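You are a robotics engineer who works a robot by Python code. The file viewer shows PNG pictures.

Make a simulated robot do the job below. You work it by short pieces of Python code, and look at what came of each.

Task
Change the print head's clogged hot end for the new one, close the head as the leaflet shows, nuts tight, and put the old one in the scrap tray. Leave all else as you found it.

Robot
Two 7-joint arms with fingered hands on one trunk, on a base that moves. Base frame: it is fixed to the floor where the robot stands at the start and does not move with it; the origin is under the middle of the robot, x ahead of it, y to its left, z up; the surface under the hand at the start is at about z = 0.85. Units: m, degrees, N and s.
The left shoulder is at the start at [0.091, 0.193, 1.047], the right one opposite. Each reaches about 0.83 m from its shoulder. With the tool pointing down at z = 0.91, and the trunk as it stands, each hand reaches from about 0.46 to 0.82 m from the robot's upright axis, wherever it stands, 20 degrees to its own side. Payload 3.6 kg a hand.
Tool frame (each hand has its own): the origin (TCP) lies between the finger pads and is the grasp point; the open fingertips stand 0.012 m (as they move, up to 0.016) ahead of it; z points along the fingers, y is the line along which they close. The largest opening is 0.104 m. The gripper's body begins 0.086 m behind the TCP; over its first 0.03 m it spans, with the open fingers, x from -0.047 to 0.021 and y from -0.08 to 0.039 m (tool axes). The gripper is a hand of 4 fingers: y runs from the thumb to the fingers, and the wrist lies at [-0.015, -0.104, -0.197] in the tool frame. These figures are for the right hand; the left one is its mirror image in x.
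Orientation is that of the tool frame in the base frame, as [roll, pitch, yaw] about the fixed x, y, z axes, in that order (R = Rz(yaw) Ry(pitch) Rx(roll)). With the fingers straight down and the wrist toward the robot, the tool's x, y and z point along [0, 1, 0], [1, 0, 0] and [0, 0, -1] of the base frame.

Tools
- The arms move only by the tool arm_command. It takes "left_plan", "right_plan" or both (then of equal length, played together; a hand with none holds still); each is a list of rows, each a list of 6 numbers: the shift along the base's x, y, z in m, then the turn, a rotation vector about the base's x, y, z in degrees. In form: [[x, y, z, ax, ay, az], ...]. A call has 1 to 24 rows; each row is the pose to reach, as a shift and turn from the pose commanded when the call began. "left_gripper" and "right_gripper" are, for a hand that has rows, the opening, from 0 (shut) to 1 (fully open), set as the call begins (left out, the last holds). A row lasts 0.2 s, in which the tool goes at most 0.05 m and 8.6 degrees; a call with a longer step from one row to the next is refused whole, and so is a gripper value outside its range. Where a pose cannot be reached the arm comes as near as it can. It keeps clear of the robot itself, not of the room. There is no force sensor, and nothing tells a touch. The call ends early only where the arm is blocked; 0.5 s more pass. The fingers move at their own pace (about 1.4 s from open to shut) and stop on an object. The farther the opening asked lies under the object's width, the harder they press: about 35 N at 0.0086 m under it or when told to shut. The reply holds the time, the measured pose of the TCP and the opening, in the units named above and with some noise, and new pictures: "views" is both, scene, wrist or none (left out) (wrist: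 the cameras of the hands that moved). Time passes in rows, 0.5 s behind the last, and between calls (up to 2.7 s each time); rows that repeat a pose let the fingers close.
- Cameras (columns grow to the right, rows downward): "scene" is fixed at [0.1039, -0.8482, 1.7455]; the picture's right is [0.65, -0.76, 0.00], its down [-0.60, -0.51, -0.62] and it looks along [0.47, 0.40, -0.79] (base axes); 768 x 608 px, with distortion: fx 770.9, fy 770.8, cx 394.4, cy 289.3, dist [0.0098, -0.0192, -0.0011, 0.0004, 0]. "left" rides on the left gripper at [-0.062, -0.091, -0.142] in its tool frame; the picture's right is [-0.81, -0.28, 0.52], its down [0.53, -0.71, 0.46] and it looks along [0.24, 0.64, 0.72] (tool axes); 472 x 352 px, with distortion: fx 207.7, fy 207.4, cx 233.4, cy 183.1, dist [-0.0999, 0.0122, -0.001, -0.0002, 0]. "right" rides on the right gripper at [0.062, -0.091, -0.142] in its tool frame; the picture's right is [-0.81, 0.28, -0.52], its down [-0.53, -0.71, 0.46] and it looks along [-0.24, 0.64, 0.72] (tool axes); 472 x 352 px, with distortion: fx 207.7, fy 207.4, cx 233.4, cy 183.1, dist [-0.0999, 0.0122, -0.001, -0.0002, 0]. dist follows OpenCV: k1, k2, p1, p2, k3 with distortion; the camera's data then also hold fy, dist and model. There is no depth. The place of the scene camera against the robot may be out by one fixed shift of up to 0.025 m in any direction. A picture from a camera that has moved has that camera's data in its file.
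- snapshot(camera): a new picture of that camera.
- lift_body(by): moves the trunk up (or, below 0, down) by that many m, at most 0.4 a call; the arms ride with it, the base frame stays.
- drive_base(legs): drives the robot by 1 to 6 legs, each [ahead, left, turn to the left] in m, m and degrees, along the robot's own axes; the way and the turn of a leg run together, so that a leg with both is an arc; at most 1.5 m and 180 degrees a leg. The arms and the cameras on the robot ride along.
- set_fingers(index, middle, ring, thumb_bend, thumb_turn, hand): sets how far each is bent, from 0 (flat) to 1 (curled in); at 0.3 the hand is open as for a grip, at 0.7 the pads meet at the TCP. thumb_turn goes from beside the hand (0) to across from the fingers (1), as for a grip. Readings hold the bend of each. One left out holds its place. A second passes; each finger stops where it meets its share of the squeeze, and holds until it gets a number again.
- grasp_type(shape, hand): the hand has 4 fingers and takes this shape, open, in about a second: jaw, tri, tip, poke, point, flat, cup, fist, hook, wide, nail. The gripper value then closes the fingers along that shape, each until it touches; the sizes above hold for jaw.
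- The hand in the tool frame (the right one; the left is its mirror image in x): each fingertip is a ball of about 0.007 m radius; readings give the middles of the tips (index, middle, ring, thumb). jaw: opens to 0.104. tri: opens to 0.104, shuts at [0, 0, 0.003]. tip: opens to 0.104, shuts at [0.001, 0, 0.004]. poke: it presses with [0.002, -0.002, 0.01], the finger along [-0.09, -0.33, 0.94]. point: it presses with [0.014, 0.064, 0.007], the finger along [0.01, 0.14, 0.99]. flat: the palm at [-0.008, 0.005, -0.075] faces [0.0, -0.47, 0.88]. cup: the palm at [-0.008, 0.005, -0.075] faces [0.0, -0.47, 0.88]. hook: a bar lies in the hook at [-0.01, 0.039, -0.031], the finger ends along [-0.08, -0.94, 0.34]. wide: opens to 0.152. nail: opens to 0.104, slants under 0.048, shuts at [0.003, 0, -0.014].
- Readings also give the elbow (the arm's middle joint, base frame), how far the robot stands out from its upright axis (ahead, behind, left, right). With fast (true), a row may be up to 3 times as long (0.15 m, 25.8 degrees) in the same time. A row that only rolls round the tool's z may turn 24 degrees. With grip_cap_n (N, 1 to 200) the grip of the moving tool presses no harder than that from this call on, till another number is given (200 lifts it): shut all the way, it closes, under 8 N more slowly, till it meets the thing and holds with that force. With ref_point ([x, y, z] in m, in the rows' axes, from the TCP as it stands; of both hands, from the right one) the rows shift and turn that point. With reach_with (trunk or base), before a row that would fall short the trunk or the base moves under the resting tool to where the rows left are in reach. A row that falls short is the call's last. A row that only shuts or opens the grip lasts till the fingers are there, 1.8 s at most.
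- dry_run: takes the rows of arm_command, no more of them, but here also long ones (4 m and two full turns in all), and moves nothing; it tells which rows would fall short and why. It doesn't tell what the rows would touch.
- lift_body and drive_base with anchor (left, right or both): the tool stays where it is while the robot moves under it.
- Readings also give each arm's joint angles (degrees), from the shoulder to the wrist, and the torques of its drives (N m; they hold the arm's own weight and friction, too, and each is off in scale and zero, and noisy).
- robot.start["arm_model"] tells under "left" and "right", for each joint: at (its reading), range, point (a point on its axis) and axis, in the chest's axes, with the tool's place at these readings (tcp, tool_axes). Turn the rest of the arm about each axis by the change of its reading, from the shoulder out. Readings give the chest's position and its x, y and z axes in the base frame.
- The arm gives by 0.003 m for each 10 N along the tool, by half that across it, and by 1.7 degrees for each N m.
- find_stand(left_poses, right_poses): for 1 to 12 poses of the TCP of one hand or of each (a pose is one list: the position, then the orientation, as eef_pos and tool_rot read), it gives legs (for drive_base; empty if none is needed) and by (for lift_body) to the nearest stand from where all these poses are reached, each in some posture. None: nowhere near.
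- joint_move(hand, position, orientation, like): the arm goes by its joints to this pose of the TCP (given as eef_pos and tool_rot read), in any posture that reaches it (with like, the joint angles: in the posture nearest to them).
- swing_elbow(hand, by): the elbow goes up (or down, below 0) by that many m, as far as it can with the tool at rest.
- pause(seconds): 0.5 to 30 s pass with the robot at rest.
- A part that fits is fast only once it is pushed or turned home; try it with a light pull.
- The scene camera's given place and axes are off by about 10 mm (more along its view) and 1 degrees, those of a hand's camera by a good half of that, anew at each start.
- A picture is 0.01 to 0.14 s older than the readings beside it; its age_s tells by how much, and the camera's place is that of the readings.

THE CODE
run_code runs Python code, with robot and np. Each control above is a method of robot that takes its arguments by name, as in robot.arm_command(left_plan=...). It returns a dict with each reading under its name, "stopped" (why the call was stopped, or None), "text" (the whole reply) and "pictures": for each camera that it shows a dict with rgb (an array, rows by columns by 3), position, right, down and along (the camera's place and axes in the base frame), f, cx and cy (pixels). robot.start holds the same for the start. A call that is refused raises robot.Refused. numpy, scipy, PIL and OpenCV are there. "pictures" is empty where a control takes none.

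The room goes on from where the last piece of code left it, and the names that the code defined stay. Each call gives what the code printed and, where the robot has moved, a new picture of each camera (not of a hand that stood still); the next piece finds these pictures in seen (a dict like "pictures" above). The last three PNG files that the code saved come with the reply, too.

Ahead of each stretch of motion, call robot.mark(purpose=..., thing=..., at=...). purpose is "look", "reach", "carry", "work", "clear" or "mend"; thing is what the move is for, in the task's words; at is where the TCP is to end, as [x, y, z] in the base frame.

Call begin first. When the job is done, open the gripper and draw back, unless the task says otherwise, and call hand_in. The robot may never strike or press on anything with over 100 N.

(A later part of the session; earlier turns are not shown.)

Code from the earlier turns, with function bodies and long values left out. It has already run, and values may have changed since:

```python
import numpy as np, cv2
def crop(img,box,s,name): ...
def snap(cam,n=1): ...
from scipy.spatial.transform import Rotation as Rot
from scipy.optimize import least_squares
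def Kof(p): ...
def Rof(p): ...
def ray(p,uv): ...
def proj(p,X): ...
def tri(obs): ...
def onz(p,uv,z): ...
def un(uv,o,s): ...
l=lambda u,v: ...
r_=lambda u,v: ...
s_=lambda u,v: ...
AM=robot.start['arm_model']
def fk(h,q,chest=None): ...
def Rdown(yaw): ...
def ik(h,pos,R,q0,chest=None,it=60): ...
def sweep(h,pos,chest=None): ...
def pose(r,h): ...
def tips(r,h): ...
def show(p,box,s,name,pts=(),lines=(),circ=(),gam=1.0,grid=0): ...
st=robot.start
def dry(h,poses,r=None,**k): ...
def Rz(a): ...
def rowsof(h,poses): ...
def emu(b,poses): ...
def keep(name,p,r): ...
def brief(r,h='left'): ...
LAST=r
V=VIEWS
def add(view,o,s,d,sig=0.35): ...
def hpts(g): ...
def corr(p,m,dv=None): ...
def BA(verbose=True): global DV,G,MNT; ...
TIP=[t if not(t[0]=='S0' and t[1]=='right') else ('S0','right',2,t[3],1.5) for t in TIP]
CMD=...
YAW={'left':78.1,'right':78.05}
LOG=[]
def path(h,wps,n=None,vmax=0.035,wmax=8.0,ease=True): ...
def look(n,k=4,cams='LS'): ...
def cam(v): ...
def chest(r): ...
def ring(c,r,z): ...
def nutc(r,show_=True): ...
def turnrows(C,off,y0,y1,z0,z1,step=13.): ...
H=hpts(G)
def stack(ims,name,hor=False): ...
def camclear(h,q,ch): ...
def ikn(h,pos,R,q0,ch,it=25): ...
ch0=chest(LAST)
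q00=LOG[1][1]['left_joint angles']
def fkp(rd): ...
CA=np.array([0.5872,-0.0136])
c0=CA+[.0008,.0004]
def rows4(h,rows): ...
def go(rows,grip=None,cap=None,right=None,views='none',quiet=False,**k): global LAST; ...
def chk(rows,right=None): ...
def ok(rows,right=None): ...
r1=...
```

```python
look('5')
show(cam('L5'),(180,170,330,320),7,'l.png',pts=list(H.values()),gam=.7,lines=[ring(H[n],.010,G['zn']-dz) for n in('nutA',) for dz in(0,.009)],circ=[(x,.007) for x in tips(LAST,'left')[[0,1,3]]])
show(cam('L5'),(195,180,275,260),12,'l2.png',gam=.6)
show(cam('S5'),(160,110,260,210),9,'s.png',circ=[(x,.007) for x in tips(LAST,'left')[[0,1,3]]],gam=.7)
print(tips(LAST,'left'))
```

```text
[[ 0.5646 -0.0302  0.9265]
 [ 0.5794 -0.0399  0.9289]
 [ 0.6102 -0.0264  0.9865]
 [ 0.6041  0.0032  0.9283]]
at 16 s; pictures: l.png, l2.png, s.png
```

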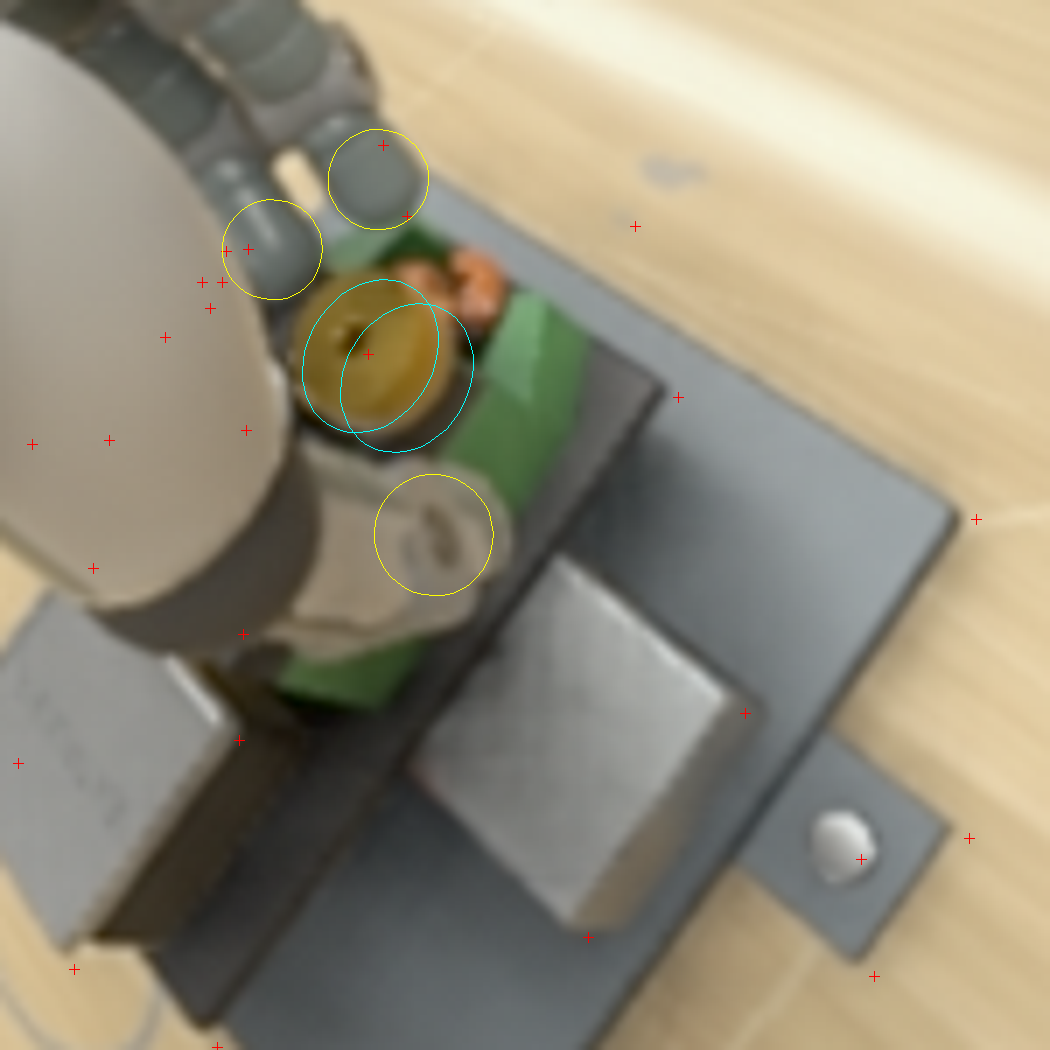

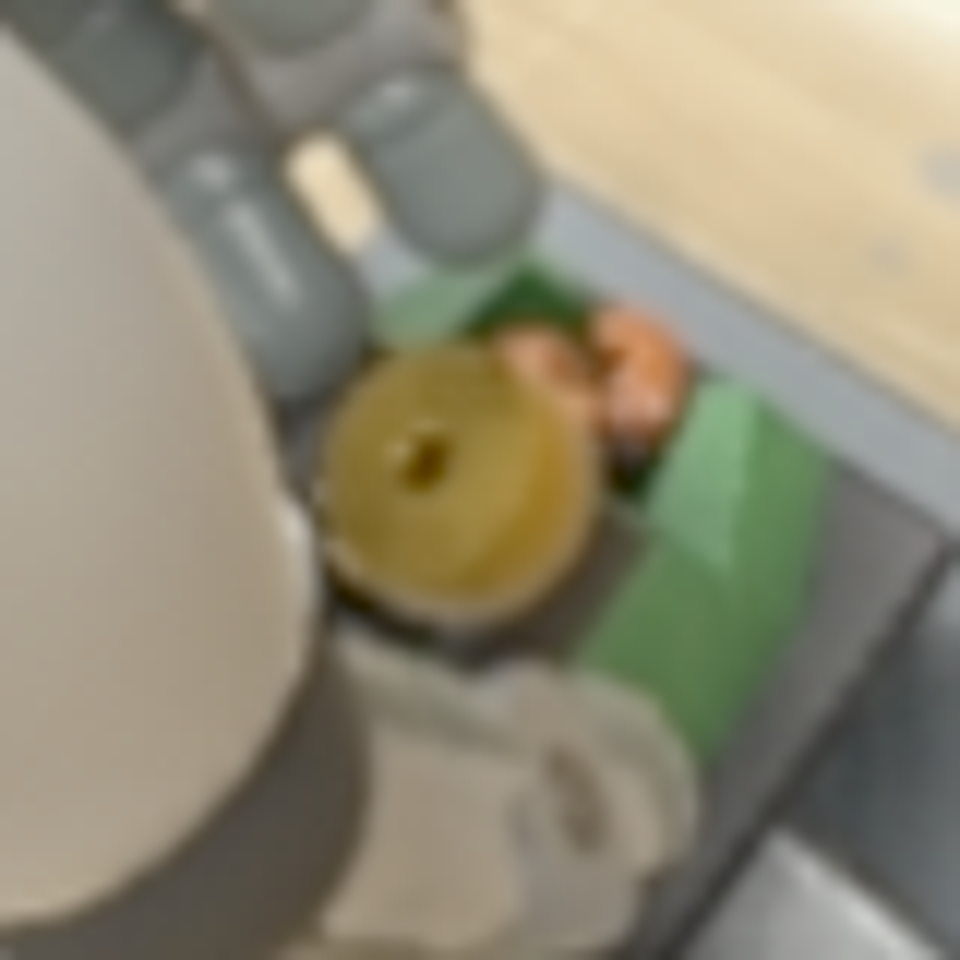

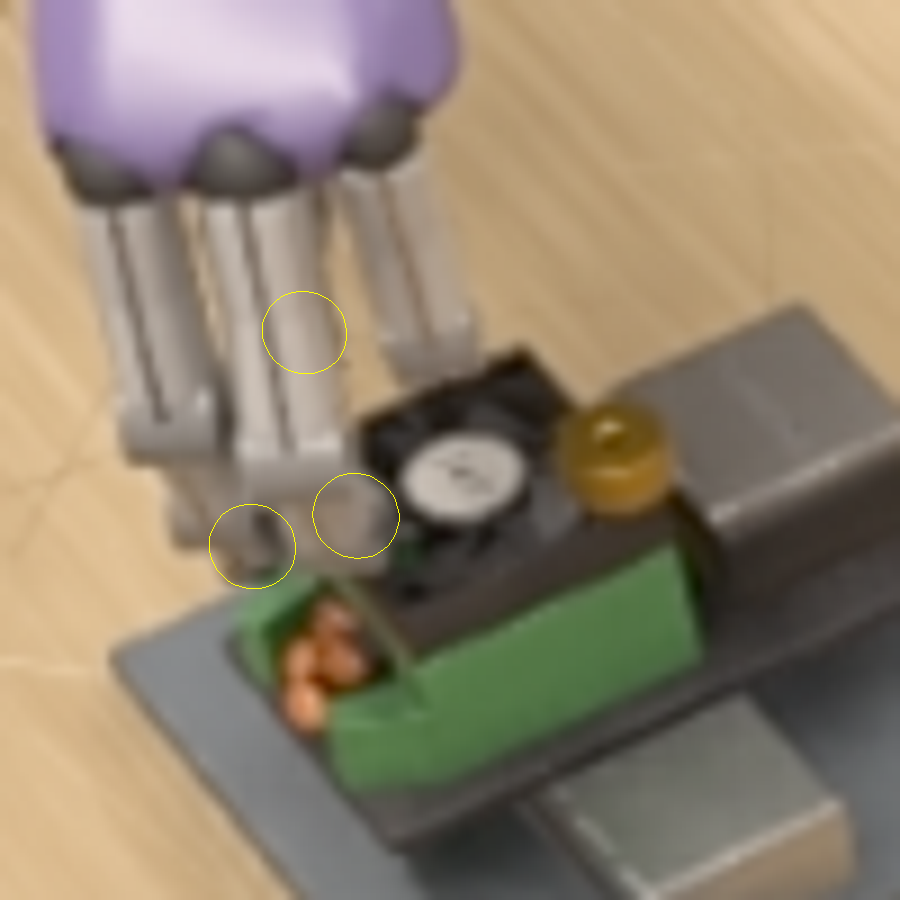

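```python
add('L5',(180,170),7,dict(pFL=(960,517),cFL=(666,388),tFL=(950,826),tRL=(856,963),scL=(842,847),rFL=(727,697),rRL=(566,921),mFL=(226,722),mRL=(59,947),cRL=(205,1030),blob=(621,218)))
TIP+= [('L5','left',0,un((462,185),(195,180),12),.8),('L5','left',1,un((288,325),(195,180),12),.8)]
BA(); H=hpts(G)
c=cam('L5'); print(onz(c,un((426,460),(195,180),12),G['zn']))
p=V['L5']; t,R=pose(p['rd'],'left'); print(R.T@(p['position']-t), np.degrees(Rot.from_matrix(R.T@Rof(p)).as_rotvec()))
```

```text
{'x': 0.6024, 'y': -0.0383, 'psi': -0.213, 's': 0.0199, 'zn': 0.9344, 'zf': 0.9215, 'zl': 0.9213, 'up1': -0.0491, 'up2': 0.0888, 'wp': 0.0689, 'zp': 0.8559, 'us': -0.0004, 'ws': 0.0817, 'zs': 0.8562, 'um1': 0.0349, 'um2': 0.0743, 'wm': 0.02, 'zm': 0.9081, 'uc1': -0.0389, 'uc2': 0.0782, 'wc': 0.0312, 'zc': 0.8818, 'ur1': -0.0086, 'ur2': 0.0286, 'wr': 0.0635, 'zr': 0.8768, 'ut1': -0.0116, 'ut2': 0.0113, 'wt': 0.0911, 'zt': 0.8527, 'z0': 0.8509, 'rx': 0.5799, 'ry': -0.1293, 'bx': 0.5396, 'by': -0.0362}
psi -12.203846709019365 sd xy,zn 0.00043164689844285456 0.00040504659500270417 0.0006957780426213951
rms 0.7883711876460917 tips [-0.1 -0.1  0.5  0.3  0.2 -0.5 -0.7 -0.  -0.3  1.   0.4  1.4  0.1  0.3  0.6 -0.6  0.6 -0.2  0.1  0.3 -0.6 -2. ]
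S [-3.3161  1.7537 32.4513] [ 0.6894 -0.2017 -0.0315]
L [-1.0899  0.555  -7.406 ] [-0.2615  0.6436  0.3155]
R [ 2.0981  4.8524 11.7002] [0.2546 0.1237 0.0444]
L0 [-0.21    0.0018 -0.1277] [0.0636 0.026  0.0485]
L1b [ 0.6894 -0.9539  0.5701] [-0.0167 -0.0833 -0.1106]
L4 [-1.5336 -0.2284 -0.3237] [-0.139   0.0214 -0.0991]
L5 [-0.0973  0.5192  0.0651] [0.0275 0.0729 0.1353]
R0 [-0.0377 -0.8364  0.0152] [-0.025   0.0124 -0.0929]
R1 [ 0.2205  0.5126 -0.2433] [ 0.0178 -0.0398  0.0968]
A [ 0.5872 -0.0146  0.9344] B [ 0.6177 -0.062   0.9344]
[ 0.587  -0.015   0.9344]
[-0.0624 -0.0916 -0.1435] [ -33.5164  -48.4291 -142.467 ]
at 16 s; pictures: none, as the robot has not moved
```

```python
CA=np.array([0.5865,-0.0143]); OFF=np.array([0.0013,0.0005]); c0=CA+OFF
robot.mark(purpose='work',thing='front nut: unscrew',at=[float(CA[0]),float(CA[1]),0.933])
r=go([(c0[0],c0[1],.9328,-40)]*5,grip=0,cap=22); nutc(r)
look('6',cams='L')
r=go([(c0[0],c0[1],.9328,y) for y in(-35,-27,-19,-12)]); nutc(r)
look('7',cams='L')
stack([show(cam(v),(195,180,275,260),9,None,gam=.6) for v in('L6','L7')],'l.png',True)
```

```text
stopped None t 17.4 left [0.5871, -0.015, 0.933] [180.0, -0.1, -39.8] w 0.0155 q [132.4, 45.1, -83.7, 96.1, 129.5, -84.5, -64.6]
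  tips [[-0.0099, 0.0115, 0.0041], [0.0077, 0.0134, 0.0028], [0.0248, -0.0065, -0.0561], [0.0001, -0.0149, 0.0023]] bend [0.66, 0.66, 0.95, 0.63, 1.0] tq [14.88, -0.43, 5.93, -0.45, 0.56, 0.45, 0.05] elbow [0.514, 0.299, 1.073] chest [0.1835, -0.0359, 1.0551]
  err mm [-0.7 -1.2  0.2] fk err [-0.6 -1.8  0.1] deg [-0.06 -0.08  0.2 ]
  circle tool [ 0.2  0.2 15.1] world [ 0.5871 -0.0153  0.9299]
stopped None t 18.8 left [0.5859, -0.0131, 0.9337] [180.0, -0.1, -11.8] w 0.0104 q [133.9, 53.7, -85.6, 108.6, 119.7, -68.4, -36.6]
  tips [[-0.0089, 0.0115, 0.0042], [0.0095, 0.0118, 0.0026], [0.0255, -0.0044, -0.0649], [-0.0002, -0.0143, 0.0033]] bend [0.67, 0.67, 1.0, 0.65, 1.0] tq [14.31, -1.14, 6.09, -2.01, -0.23, 0.92, 0.02] elbow [0.4865, 0.3337, 1.0785] chest [0.1823, -0.035, 1.0599]
  err mm [-1.9  0.7  0.9] fk err [-1.6 -0.5  0.5] deg [-0.02 -0.1   0.2 ]
  circle tool [ 0.5  0.3 14.6] world [ 0.5863 -0.0135  0.9303]
at 19 s; pictures: scene, left, l.png
```

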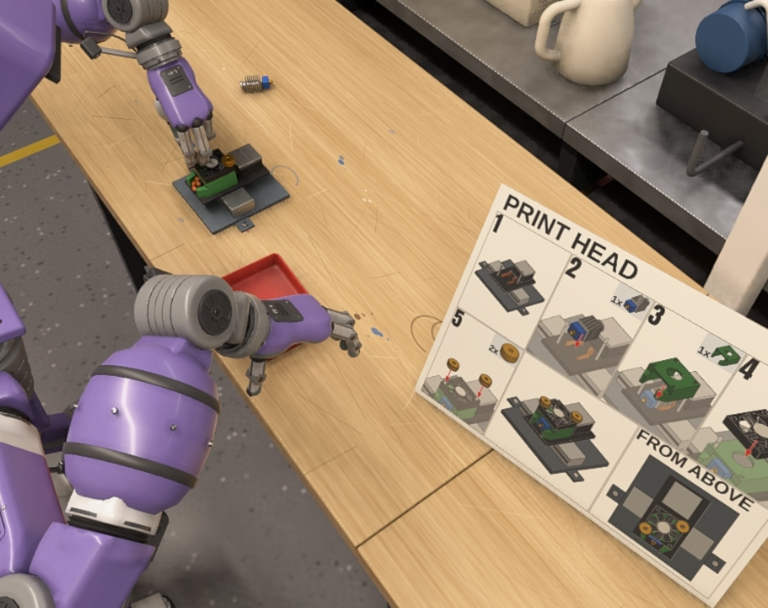

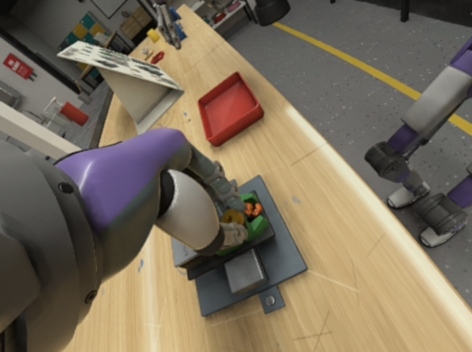

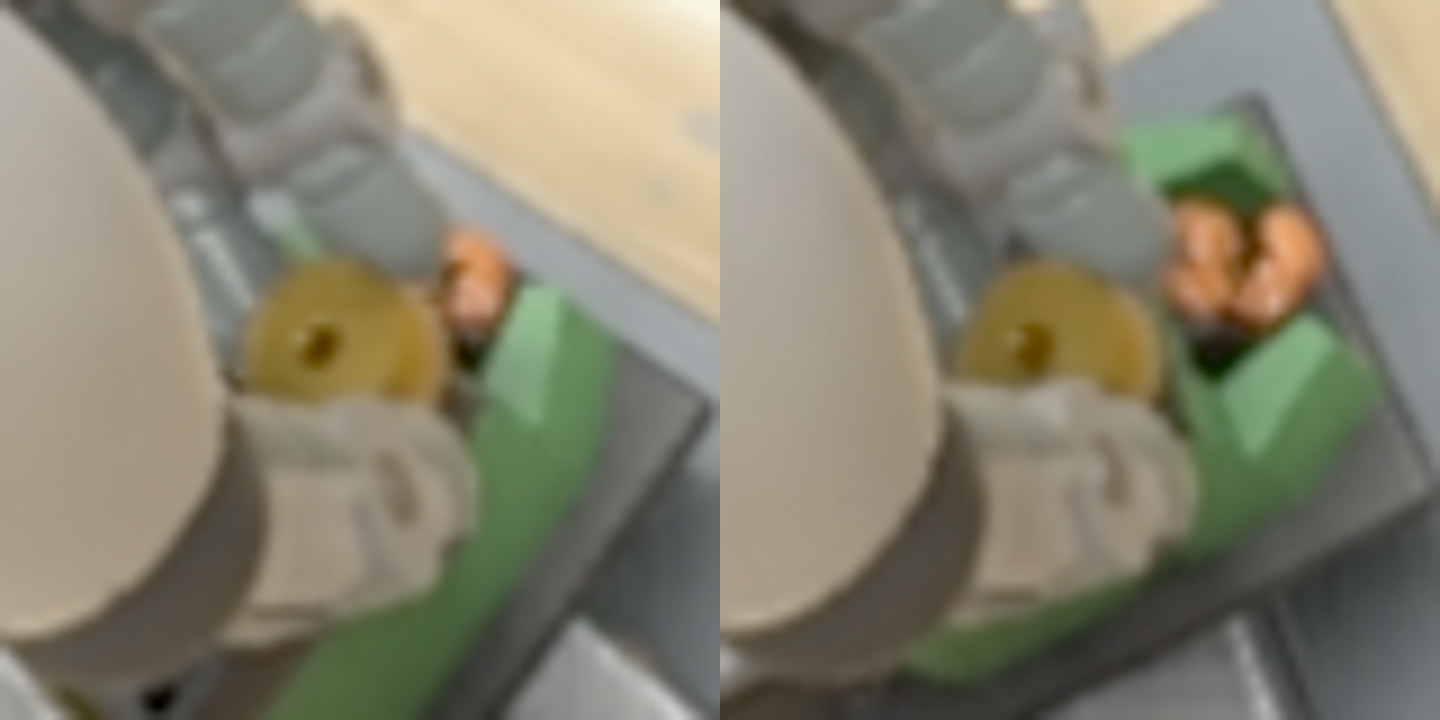

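```python
rows=turnrows(c0,(0,0),-12,130,.9328,.9335,step=11); ok(rows)
r=go(rows,cap=18); nutc(r)
look('8',cams='LS')
c=cam('L8')
show(c,(190,170,330,290),7,'l.png',gam=.6,pts=list(H.values()),lines=[ring(H[n],.010,G['zn']) for n in('nutA','nutB')],circ=[(x,.005) for x in tips(LAST,'left')[[0,1,3]]])
stack([show(cam(v),(180,140,240,180),14,None,gam=.7,lines=[ring(H[n],.010,G['zn']-dz) for n in('nutA','nutB') for dz in(0,.009)]) for v in('S0','S8')],'s.png')
```

```text
stopped None t 22.1 left [0.5871, -0.0152, 0.9346] [-179.9, 0.1, 130.2] w 0.0106 q [152.0, 28.1, -101.8, 120.1, 87.0, -108.0, 138.2]
  tips [[-0.0088, 0.0093, 0.004], [0.0096, 0.0115, 0.0033], [0.0255, -0.0044, -0.0649], [0.0004, -0.0133, 0.0022]] bend [0.68, 0.68, 1.0, 0.64, 1.0] tq [14.38, 0.47, 4.45, -2.17, -0.48, -1.57, 0.11] elbow [0.5166, 0.217, 1.1718] chest [0.1832, -0.0344, 1.0604]
  err mm [-0.7 -1.4  1.1] fk err [ 0.1 -0.5  0.9] deg [-0.14  0.01  0.2 ]
  circle tool [ 1.6  0.4 13.7] world [ 0.5863 -0.0138  0.9314]
at 22 s; pictures: scene, left, l.png, s.png
```

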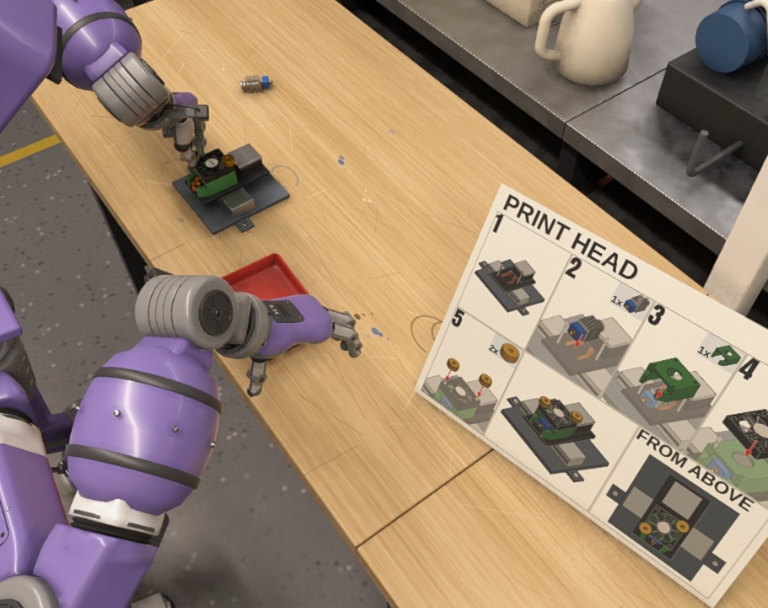

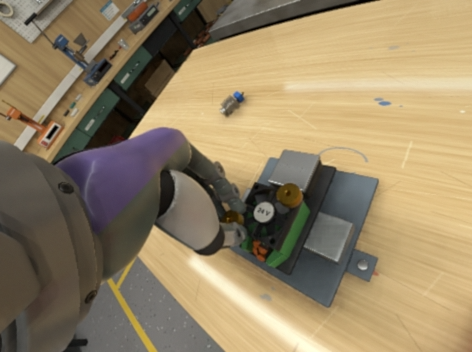

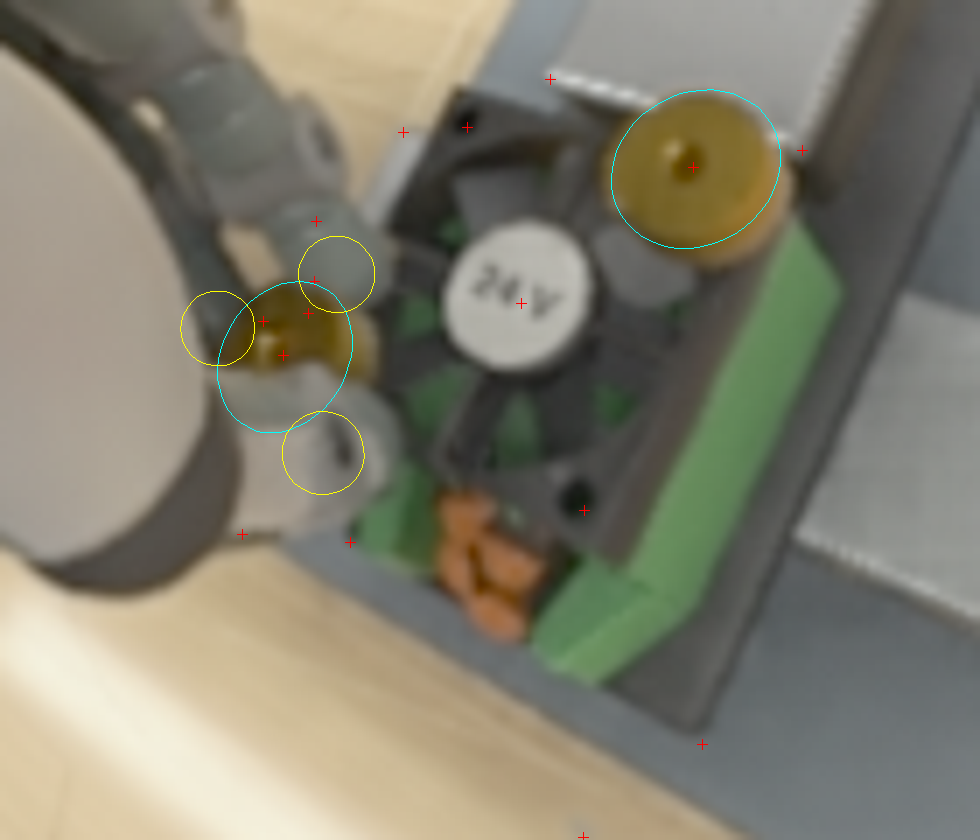

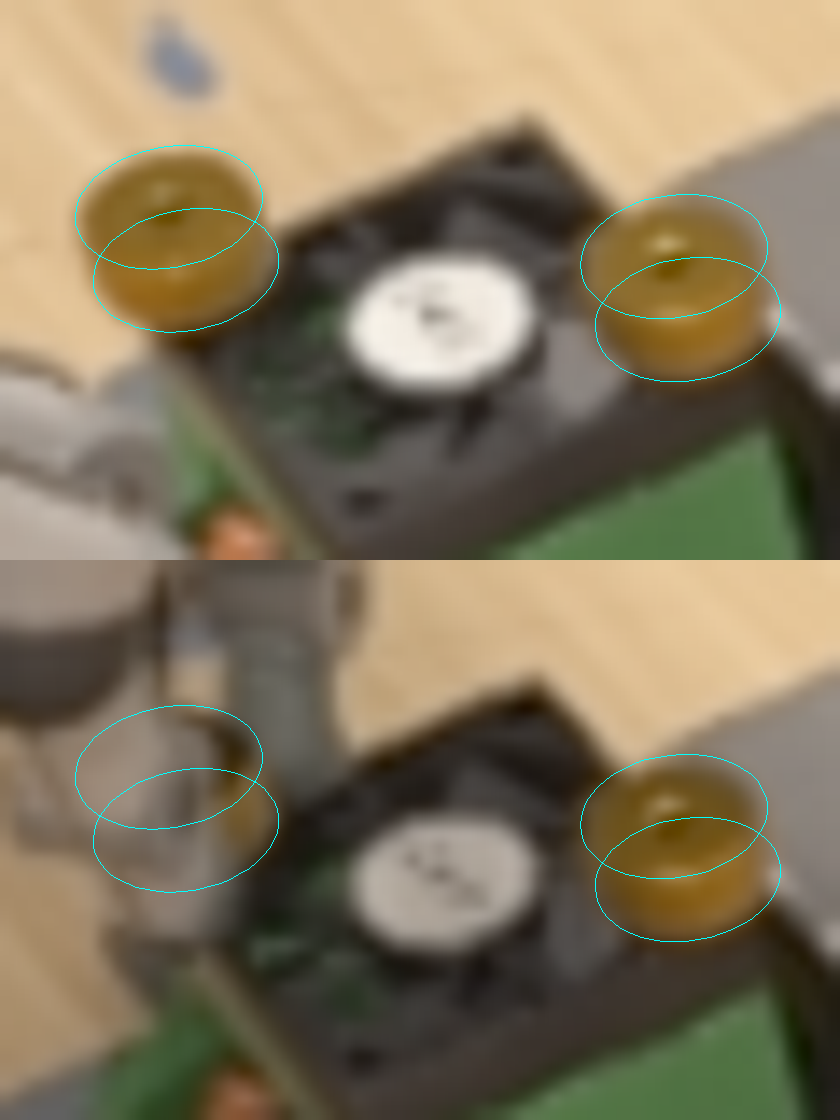

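```python
r=go([(c0[0],c0[1],.936,130),(c0[0],c0[1],.938,130)],cap=14); nutc(r)
look('9',cams='LS')
stack([show(cam(v),(200,180,300,260),7,None,gam=.6,pts=list(H.values())) for v in('L8','L9')],'l.png',True)
stack([show(cam(v),(180,140,240,180),14,None,gam=.7,lines=[ring(H[n],.010,G['zn']-dz) for n in('nutA','nutB') for dz in(0,.009)]) for v in('S8','S9')],'s.png')
```

```text
stopped None t 22.9 left [0.5873, -0.0147, 0.9361] [-179.8, -0.1, 130.2] w 0.0107 q [152.0, 28.1, -101.7, 119.9, 87.2, -108.1, 137.9]
  tips [[-0.0088, 0.0093, 0.004], [0.01, 0.0118, 0.0033], [0.0255, -0.0044, -0.0649], [0.0001, -0.0154, 0.0033]] bend [0.68, 0.67, 1.0, 0.64, 1.0] tq [16.78, 0.38, 5.95, -2.36, -0.71, -1.75, 0.13] elbow [0.5213, 0.2161, 1.1739] chest [0.1834, -0.034, 1.0607]
  err mm [-0.5 -0.9 -1.9] fk err [ 0.2  0.  -2.7] deg [-0.05  0.22  0.2 ]
  circle tool [ 2.1 -0.7 14.8] world [ 0.5854 -0.0136  0.9326]
at 23 s; pictures: scene, l.png, s.png
```

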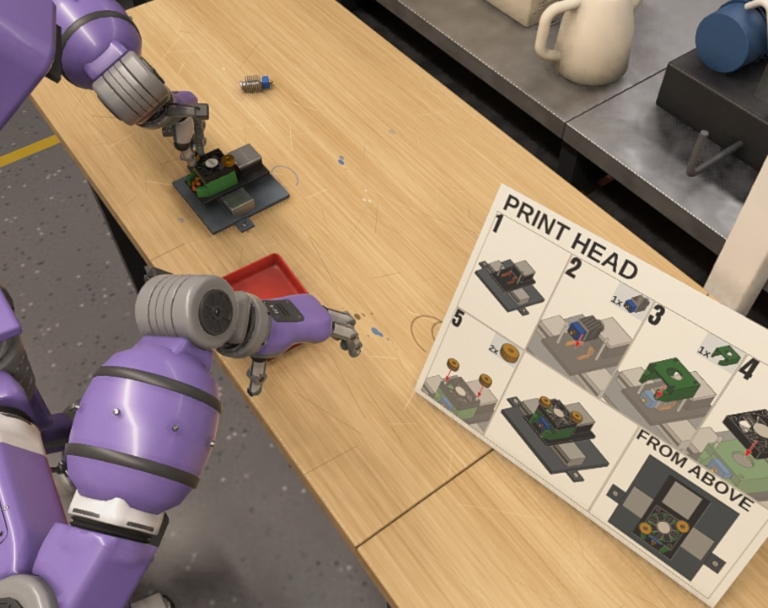

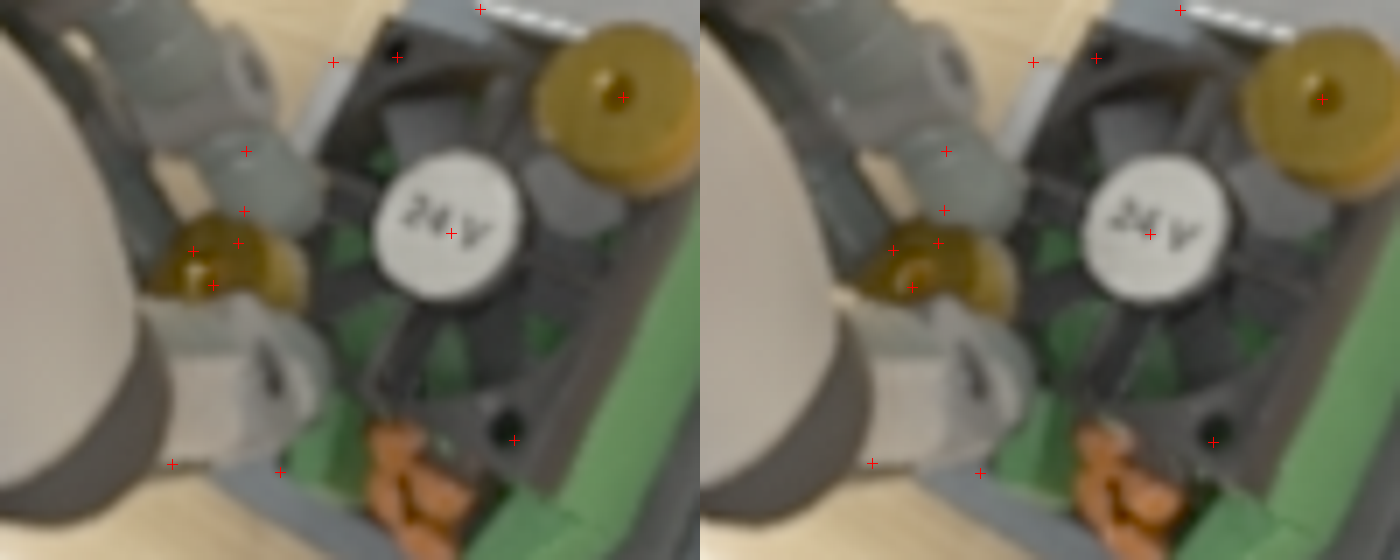

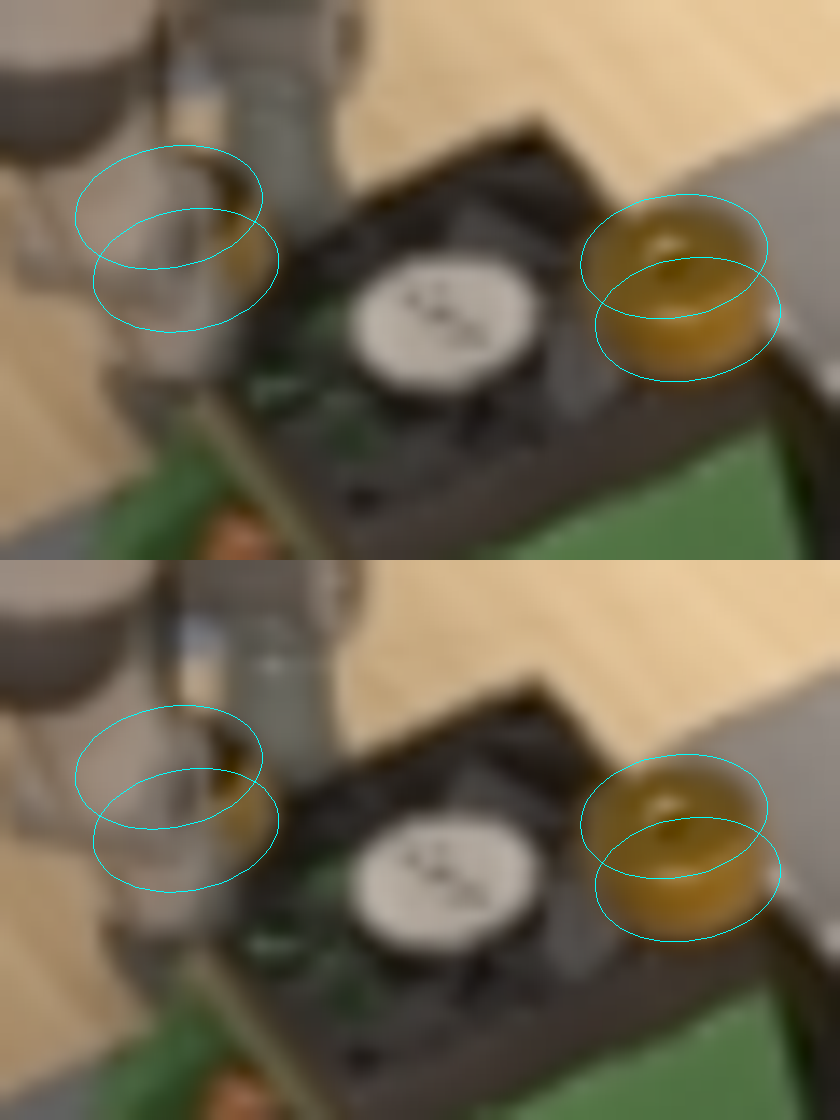

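```python
def back(c,y1,z1,grip=0.30,quiet=True):
    y0=YAW['left']; z0=CMD['left'][0][2]; sg=np.sign(y1-y0)
    n=int(np.ceil((abs(y1-y0)-20)/21)); ys=[y0+sg*2,y0+sg*10]+list(np.linspace(y0+sg*10,y1-sg*10,n+1)[1:])+[y1-sg*2.5,y1]
    zh=max(z1+.003,min(z0,z1+.004))
    zs=[zh]*(len(ys)-2)+[z1+.0005,z1]
    rows=[(c[0],c[1],z,y) for y,z in zip(ys,zs)]; ok(rows)
    return go(rows,grip=grip,quiet=quiet)
def stroke(c,y1,dz=0.0005,pull=0.004,cap=14,step=13):
    y0=YAW['left']; z0=CMD['left'][0][2]; sg=np.sign(y1-y0)
    n=int(np.ceil((abs(y1-y0)-18)/step)); ys=[y0,y0+sg*6]+list(np.linspace(y0+sg*6,y1-sg*12,n+1)[1:])+[y1-sg*4,y1]
    zs=list(np.linspace(z0,z0+dz,len(ys))); zs[1]=zs[0]; zs[-2]+=pull/2; zs[-1]+=pull
    rows=[(c[0],c[1],z,y) for y,z in zip(ys,zs)]; ok(rows)
    r=go(rows,grip=0,cap=cap); nutc(r); return r
CA=np.array([0.5864,-0.0141]); c0=CA+[.0010,.0007]
r=back(c0,-40,.9335,quiet=False)
look('10',cams='LS')
r=stroke(c0,130)
look('11',cams='LS')
stack([show(cam(v),(200,180,300,260),7,None,gam=.6,pts=list(H.values())) for v in('L10','L11')],'l.png',True)
stack([show(cam(v),(180,140,240,180),14,None,gam=.7,lines=[ring(H[n],.010,G['zn']-dz) for n in('nutA','nutB') for dz in(0,.009)]) for v in('S10','S11')],'s.png')
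```

```text
stopped None t 25.8 left [0.5855, -0.0152, 0.9339] [180.0, -0.2, -39.9] w 0.0302 q [132.5, 45.3, -84.8, 96.3, 129.7, -83.8, -65.3]
  tips [[-0.0091, 0.0234, 0.0043], [0.0075, 0.0225, 0.0034], [0.0251, -0.0071, -0.0564], [-0.0005, -0.0245, 0.0033]] bend [0.58, 0.58, 0.95, 0.59, 1.0] tq [15.1, -1.18, 5.84, -0.45, 0.57, 0.31, 0.11] elbow [0.5137, 0.2966, 1.0794] chest [0.1829, -0.0349, 1.0592]
  err mm [-1.9 -1.8  0.4] fk err [-0.5 -0.8 -0.1] deg [-0.13 -0.15  0.1 ]
stopped None t 30.1 left [0.5859, -0.0148, 0.9355] [179.9, -0.1, 129.9] w 0.0095 q [150.6, 28.3, -99.9, 120.4, 86.4, -109.7, 137.9]
  tips [[-0.009, 0.0103, 0.0041], [0.0094, 0.0118, 0.0039], [0.0246, -0.0033, -0.0655], [-0.0003, -0.0142, 0.0031]] bend [0.66, 0.67, 1.0, 0.65, 1.0] tq [16.0, 0.0, 6.04, -2.93, -0.81, -1.29, 0.22] elbow [0.521, 0.2158, 1.1685] chest [0.1835, -0.0357, 1.062]
  err mm [-1.5 -1.4 -2.5] fk err [-1.2 -2.4 -0.6] deg [ 0.14 -0.01 -0.1 ]
  circle tool [ 1.1  0.1 14.4] world [ 0.5853 -0.0139  0.9318]
at 30 s; pictures: scene, l.png, s.png
```

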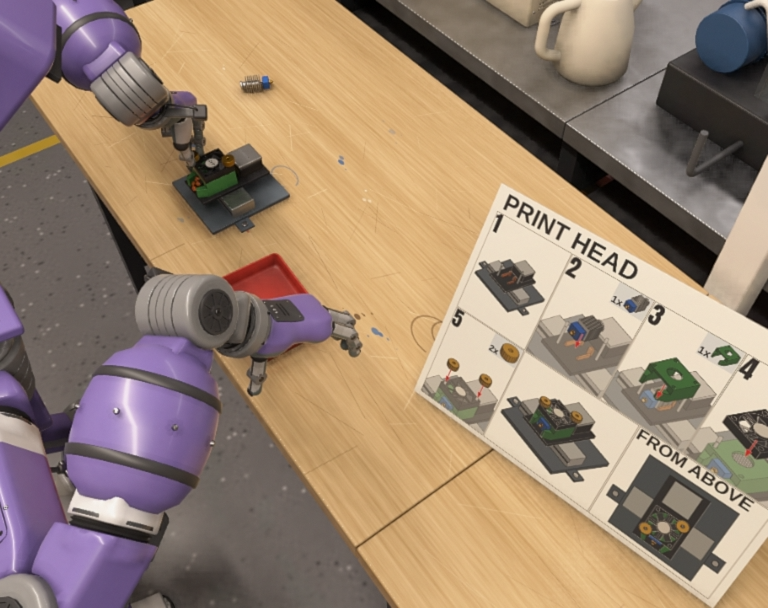

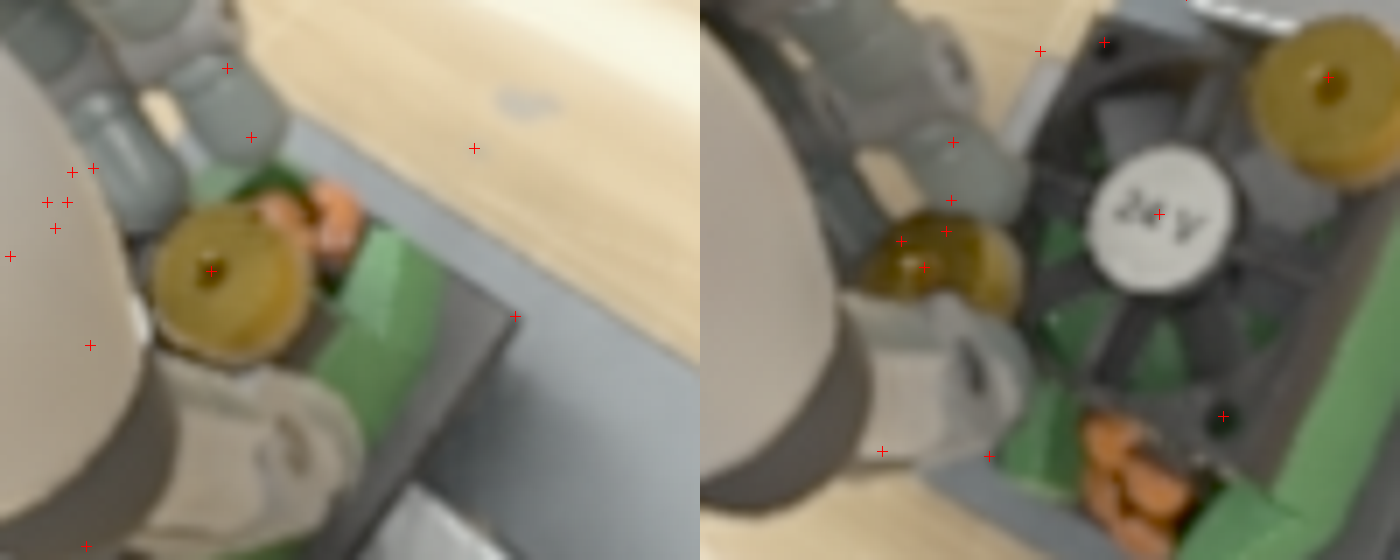

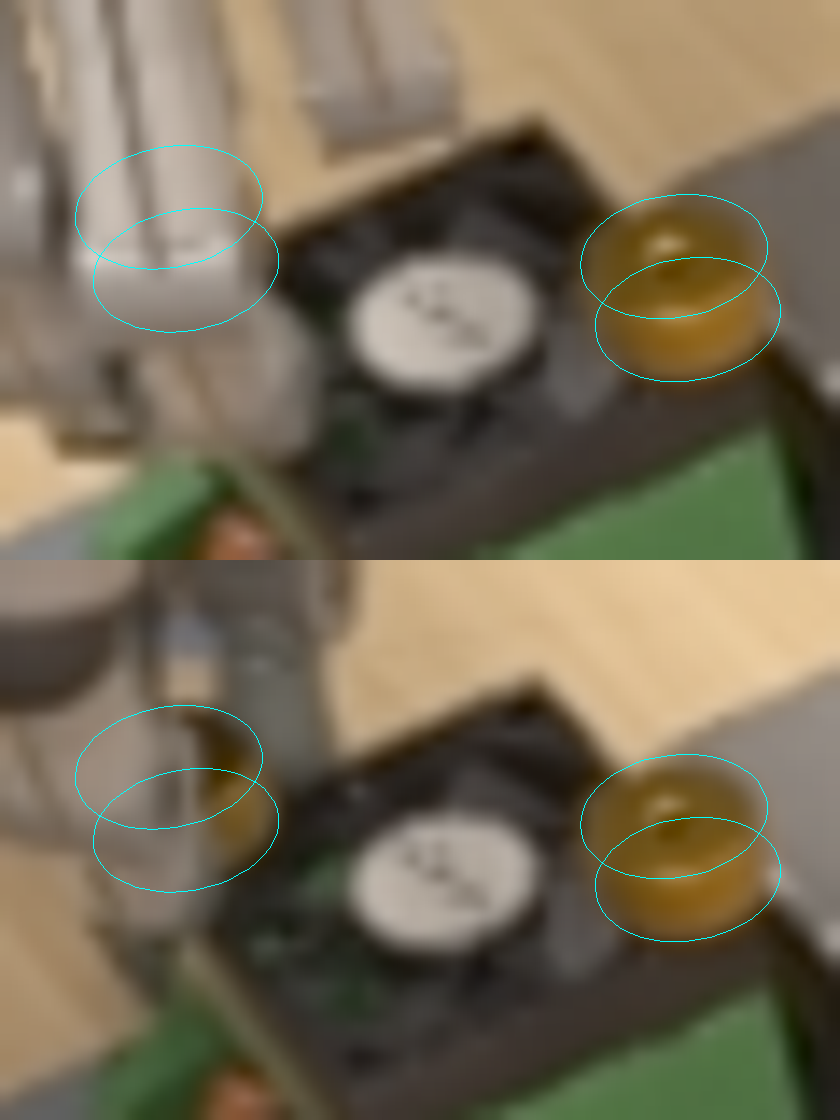

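```python
from scipy.ndimage import map_coordinates, gaussian_filter
def feat(im):
    a=np.asarray(im,float)+8; return np.log(a)
def lk(va,vb,uv,hw=5,d0=(0,0),mask=None):
    A_=feat(V[va]['rgb']); B_=feat(V[vb]['rgb']); yy,xx=np.mgrid[-hw:hw+1,-hw:hw+1].astype(float); m=(xx**2+yy**2<=hw*hw+1)
    if mask is not None: m&=mask(xx+uv[0],yy+uv[1])
    xx=xx[m]; yy=yy[m]
    def smp(I,d):
        s=np.stack([map_coordinates(I[...,c],[yy+uv[1]+d[1],xx+uv[0]+d[0]],order=3,prefilter=True,mode='nearest') for c in range(3)]); s=s-s.mean(1,keepdims=True); return (s/np.linalg.norm(s)).ravel()
    a=smp(A_,(0,0)); s=least_squares(lambda d:smp(B_,d)-a,np.array(d0,float)+1e-3,diff_step=None,x_scale=1.0)
    return s.x,1-s.cost
def relrise(va,vb,nut,stat,hw=9):
    ca,cb=cam(va),cam(vb); out=[]
    for k in stat+[nut]:
        X=H[k] if isinstance(k,str) else k; ua=proj(ca,X)[0]; ub=proj(cb,X)[0]
        d,q=lk(va,vb,ua,hw if k is nut else 6,ub-ua); out.append(d-(ub-ua)); print('  ',k,(d-(ub-ua)).round(2),round(q,3))
    up=(proj(cb,H[nut]+[0,0,.001])-proj(cb,H[nut]))[0]; e=out[-1]-np.mean(out[:-1],0); print(va,vb,'rise mm',round(e@up/(up@up),2),'resid',(e-up*(e@up)/(up@up)).round(2))
relrise('L5','L10','nutA',['cFL','rFL','mFL'],hw=7)
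relrise('L9','L11','nutA',['nutB','mFL','cFR'],hw=4)
relrise('L8','L11','nutA',['nutB','mFL','cFR'],hw=4)
stack([show(cam(v),(215,195,265,245),9,None,gam=.6) for v in('L5','L10')],'l.png',True)
stack([show(cam(v),(210,195,260,245),9,None,gam=.5) for v in('L8','L9','L11')],'l2.png',True)
```

```text
cFL [0.44 0.42] 0.997
   rFL [0.27 0.22] 0.995
   mFL [ 0.47 -0.13] 0.989
   nutA [0.21 0.44] 0.92
L5 L10 rise mm 0.02 resid [-0.17  0.28]
   nutB [-0.17  1.65] 0.972
   mFL [-0.19  1.25] 0.995
   cFR [-0.23  2.41] 0.986
   nutA [-1.03  1.93] 0.859
L9 L11 rise mm 0.91 resid [-0.31  0.49]
   nutB [1.09 1.86] 0.969
   mFL [0.71 1.49] 0.988
   cFR [0.83 2.44] 0.985
   nutA [0.48 1.93] 0.892
L8 L11 rise mm 0.49 resid [-0.11  0.18]
at 30 s; pictures: l.png, l2.png
```

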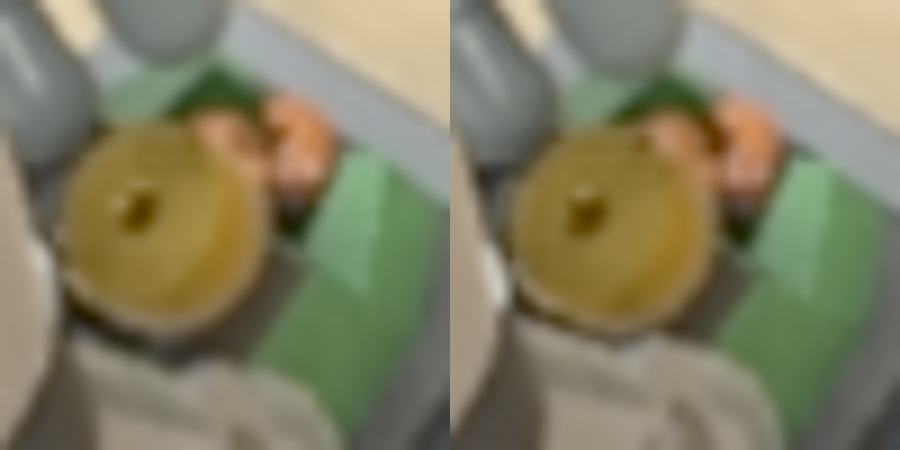

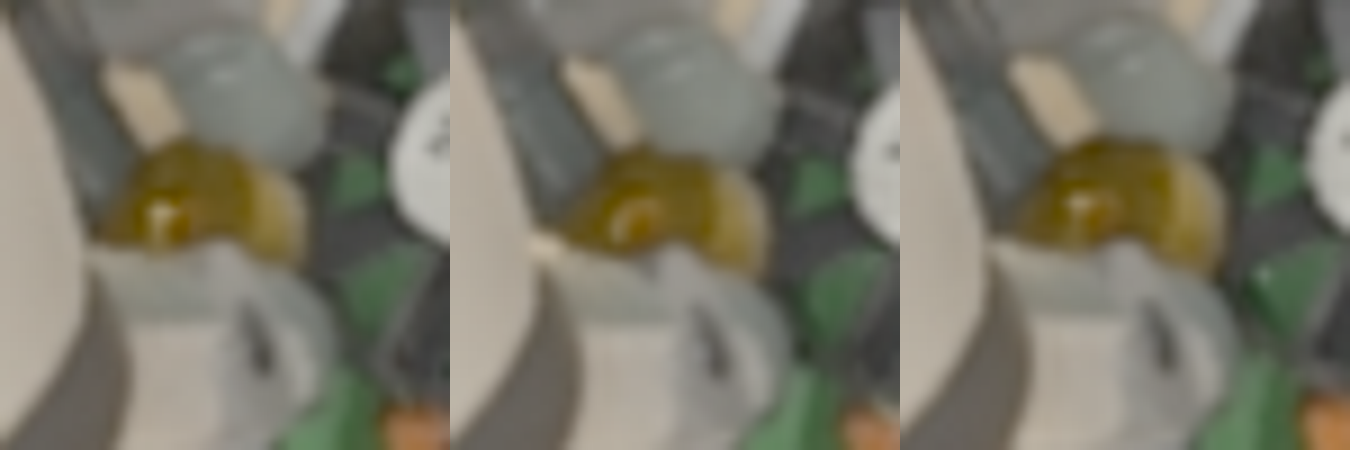

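```python
def rel(va,vb,nut,stat,hw=4,guess=(0,2,4,6)):
    ca,cb=cam(va),cam(vb); out=[]
    for k in stat:
        X=H[k]; ua=proj(ca,X)[0]; ub=proj(cb,X)[0]; d,q=lk(va,vb,ua,6,ub-ua); out.append(d-(ub-ua))
    m=np.median(out,0); X=H[nut]; ua=proj(ca,X)[0]; ub=proj(cb,X)[0]; up=(proj(cb,X+[0,0,.001])-proj(cb,X))[0]
    d,q=max((lk(va,vb,ua,hw,ub-ua+m+g*up) for g in guess),key=lambda t:t[1]); e=d-(ub-ua)-m
    return round(float(e@up/(up@up)),2),round(float(q),2)
NS=0; TURN={'A':340}
for i in range(2):
    NS+=1
    back(c0,-40,.9338); look('a%d'%NS,cams='L')
    print('open view rise',rel('L5','La%d'%NS,'nutA',['cFL','rFL','mFL'],7))
    r=stroke(c0,130); TURN['A']+=170; look('b%d'%NS,cams='L')
    z=rel('L8','Lb%d'%NS,'nutA',['nutB','mFL','cFR']); print('pull view rise',z,TURN)
    if z[0]>3.2 or r['left_eef_pos'][2]-CMD['left'][0][2]>-.0008: break
stack([show(cam(v),(210,195,260,245),9,None,gam=.5) for v in('L11','Lb1','Lb%d'%NS)],'l2.png',True)
```

```text
open view rise (0.21, 0.91)
stopped None t 37.3 left [0.5861, -0.0155, 0.9358] [-180.0, 0.2, 130.2] w 0.0111 q [151.9, 28.4, -100.7, 120.3, 87.0, -108.9, 137.9]
  tips [[-0.0092, 0.0112, 0.0044], [0.0087, 0.0122, 0.0043], [0.0254, -0.0038, -0.0662], [-0.0013, -0.0153, 0.0027]] bend [0.67, 0.67, 1.0, 0.65, 1.0] tq [16.05, 0.89, 5.35, -2.9, -0.65, -2.08, 0.1] elbow [0.518, 0.2167, 1.171] chest [0.1839, -0.036, 1.0576]
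  err mm [-1.3 -2.1 -2.5] fk err [ 0.1 -2.  -2.7] deg [-0.15 -0.13  0.2 ]
  circle tool [ 0.4 -0.4 15. ] world [ 0.5856 -0.0154  0.932 ]
pull view rise (0.78, 0.91) {'A': 510}
open view rise (0.81, 0.95)
stopped None t 44.6 left [0.5857, -0.0153, 0.9371] [180.0, -0.4, 129.8] w 0.0119 q [151.9, 28.2, -101.2, 120.1, 87.1, -108.6, 137.4]
  tips [[-0.0083, 0.0109, 0.0036], [0.0097, 0.0118, 0.0038], [0.0249, -0.0038, -0.066], [-0.0006, -0.015, 0.002]] bend [0.66, 0.67, 1.0, 0.63, 1.0] tq [16.35, -0.07, 6.56, -2.76, -0.52, -1.24, 0.14] elbow [0.5156, 0.2171, 1.1729] chest [0.1837, -0.035, 1.0599]
  err mm [-1.7 -1.9 -1.2] fk err [-0.  -0.9 -2.3] deg [ 0.31  0.26 -0.2 ]
  circle tool [ 1.3 -0.3 14.8] world [ 0.5846 -0.0145  0.934 ]
pull view rise (0.53, 0.8) {'A': 680}
at 45 s; pictures: scene, l2.png
```

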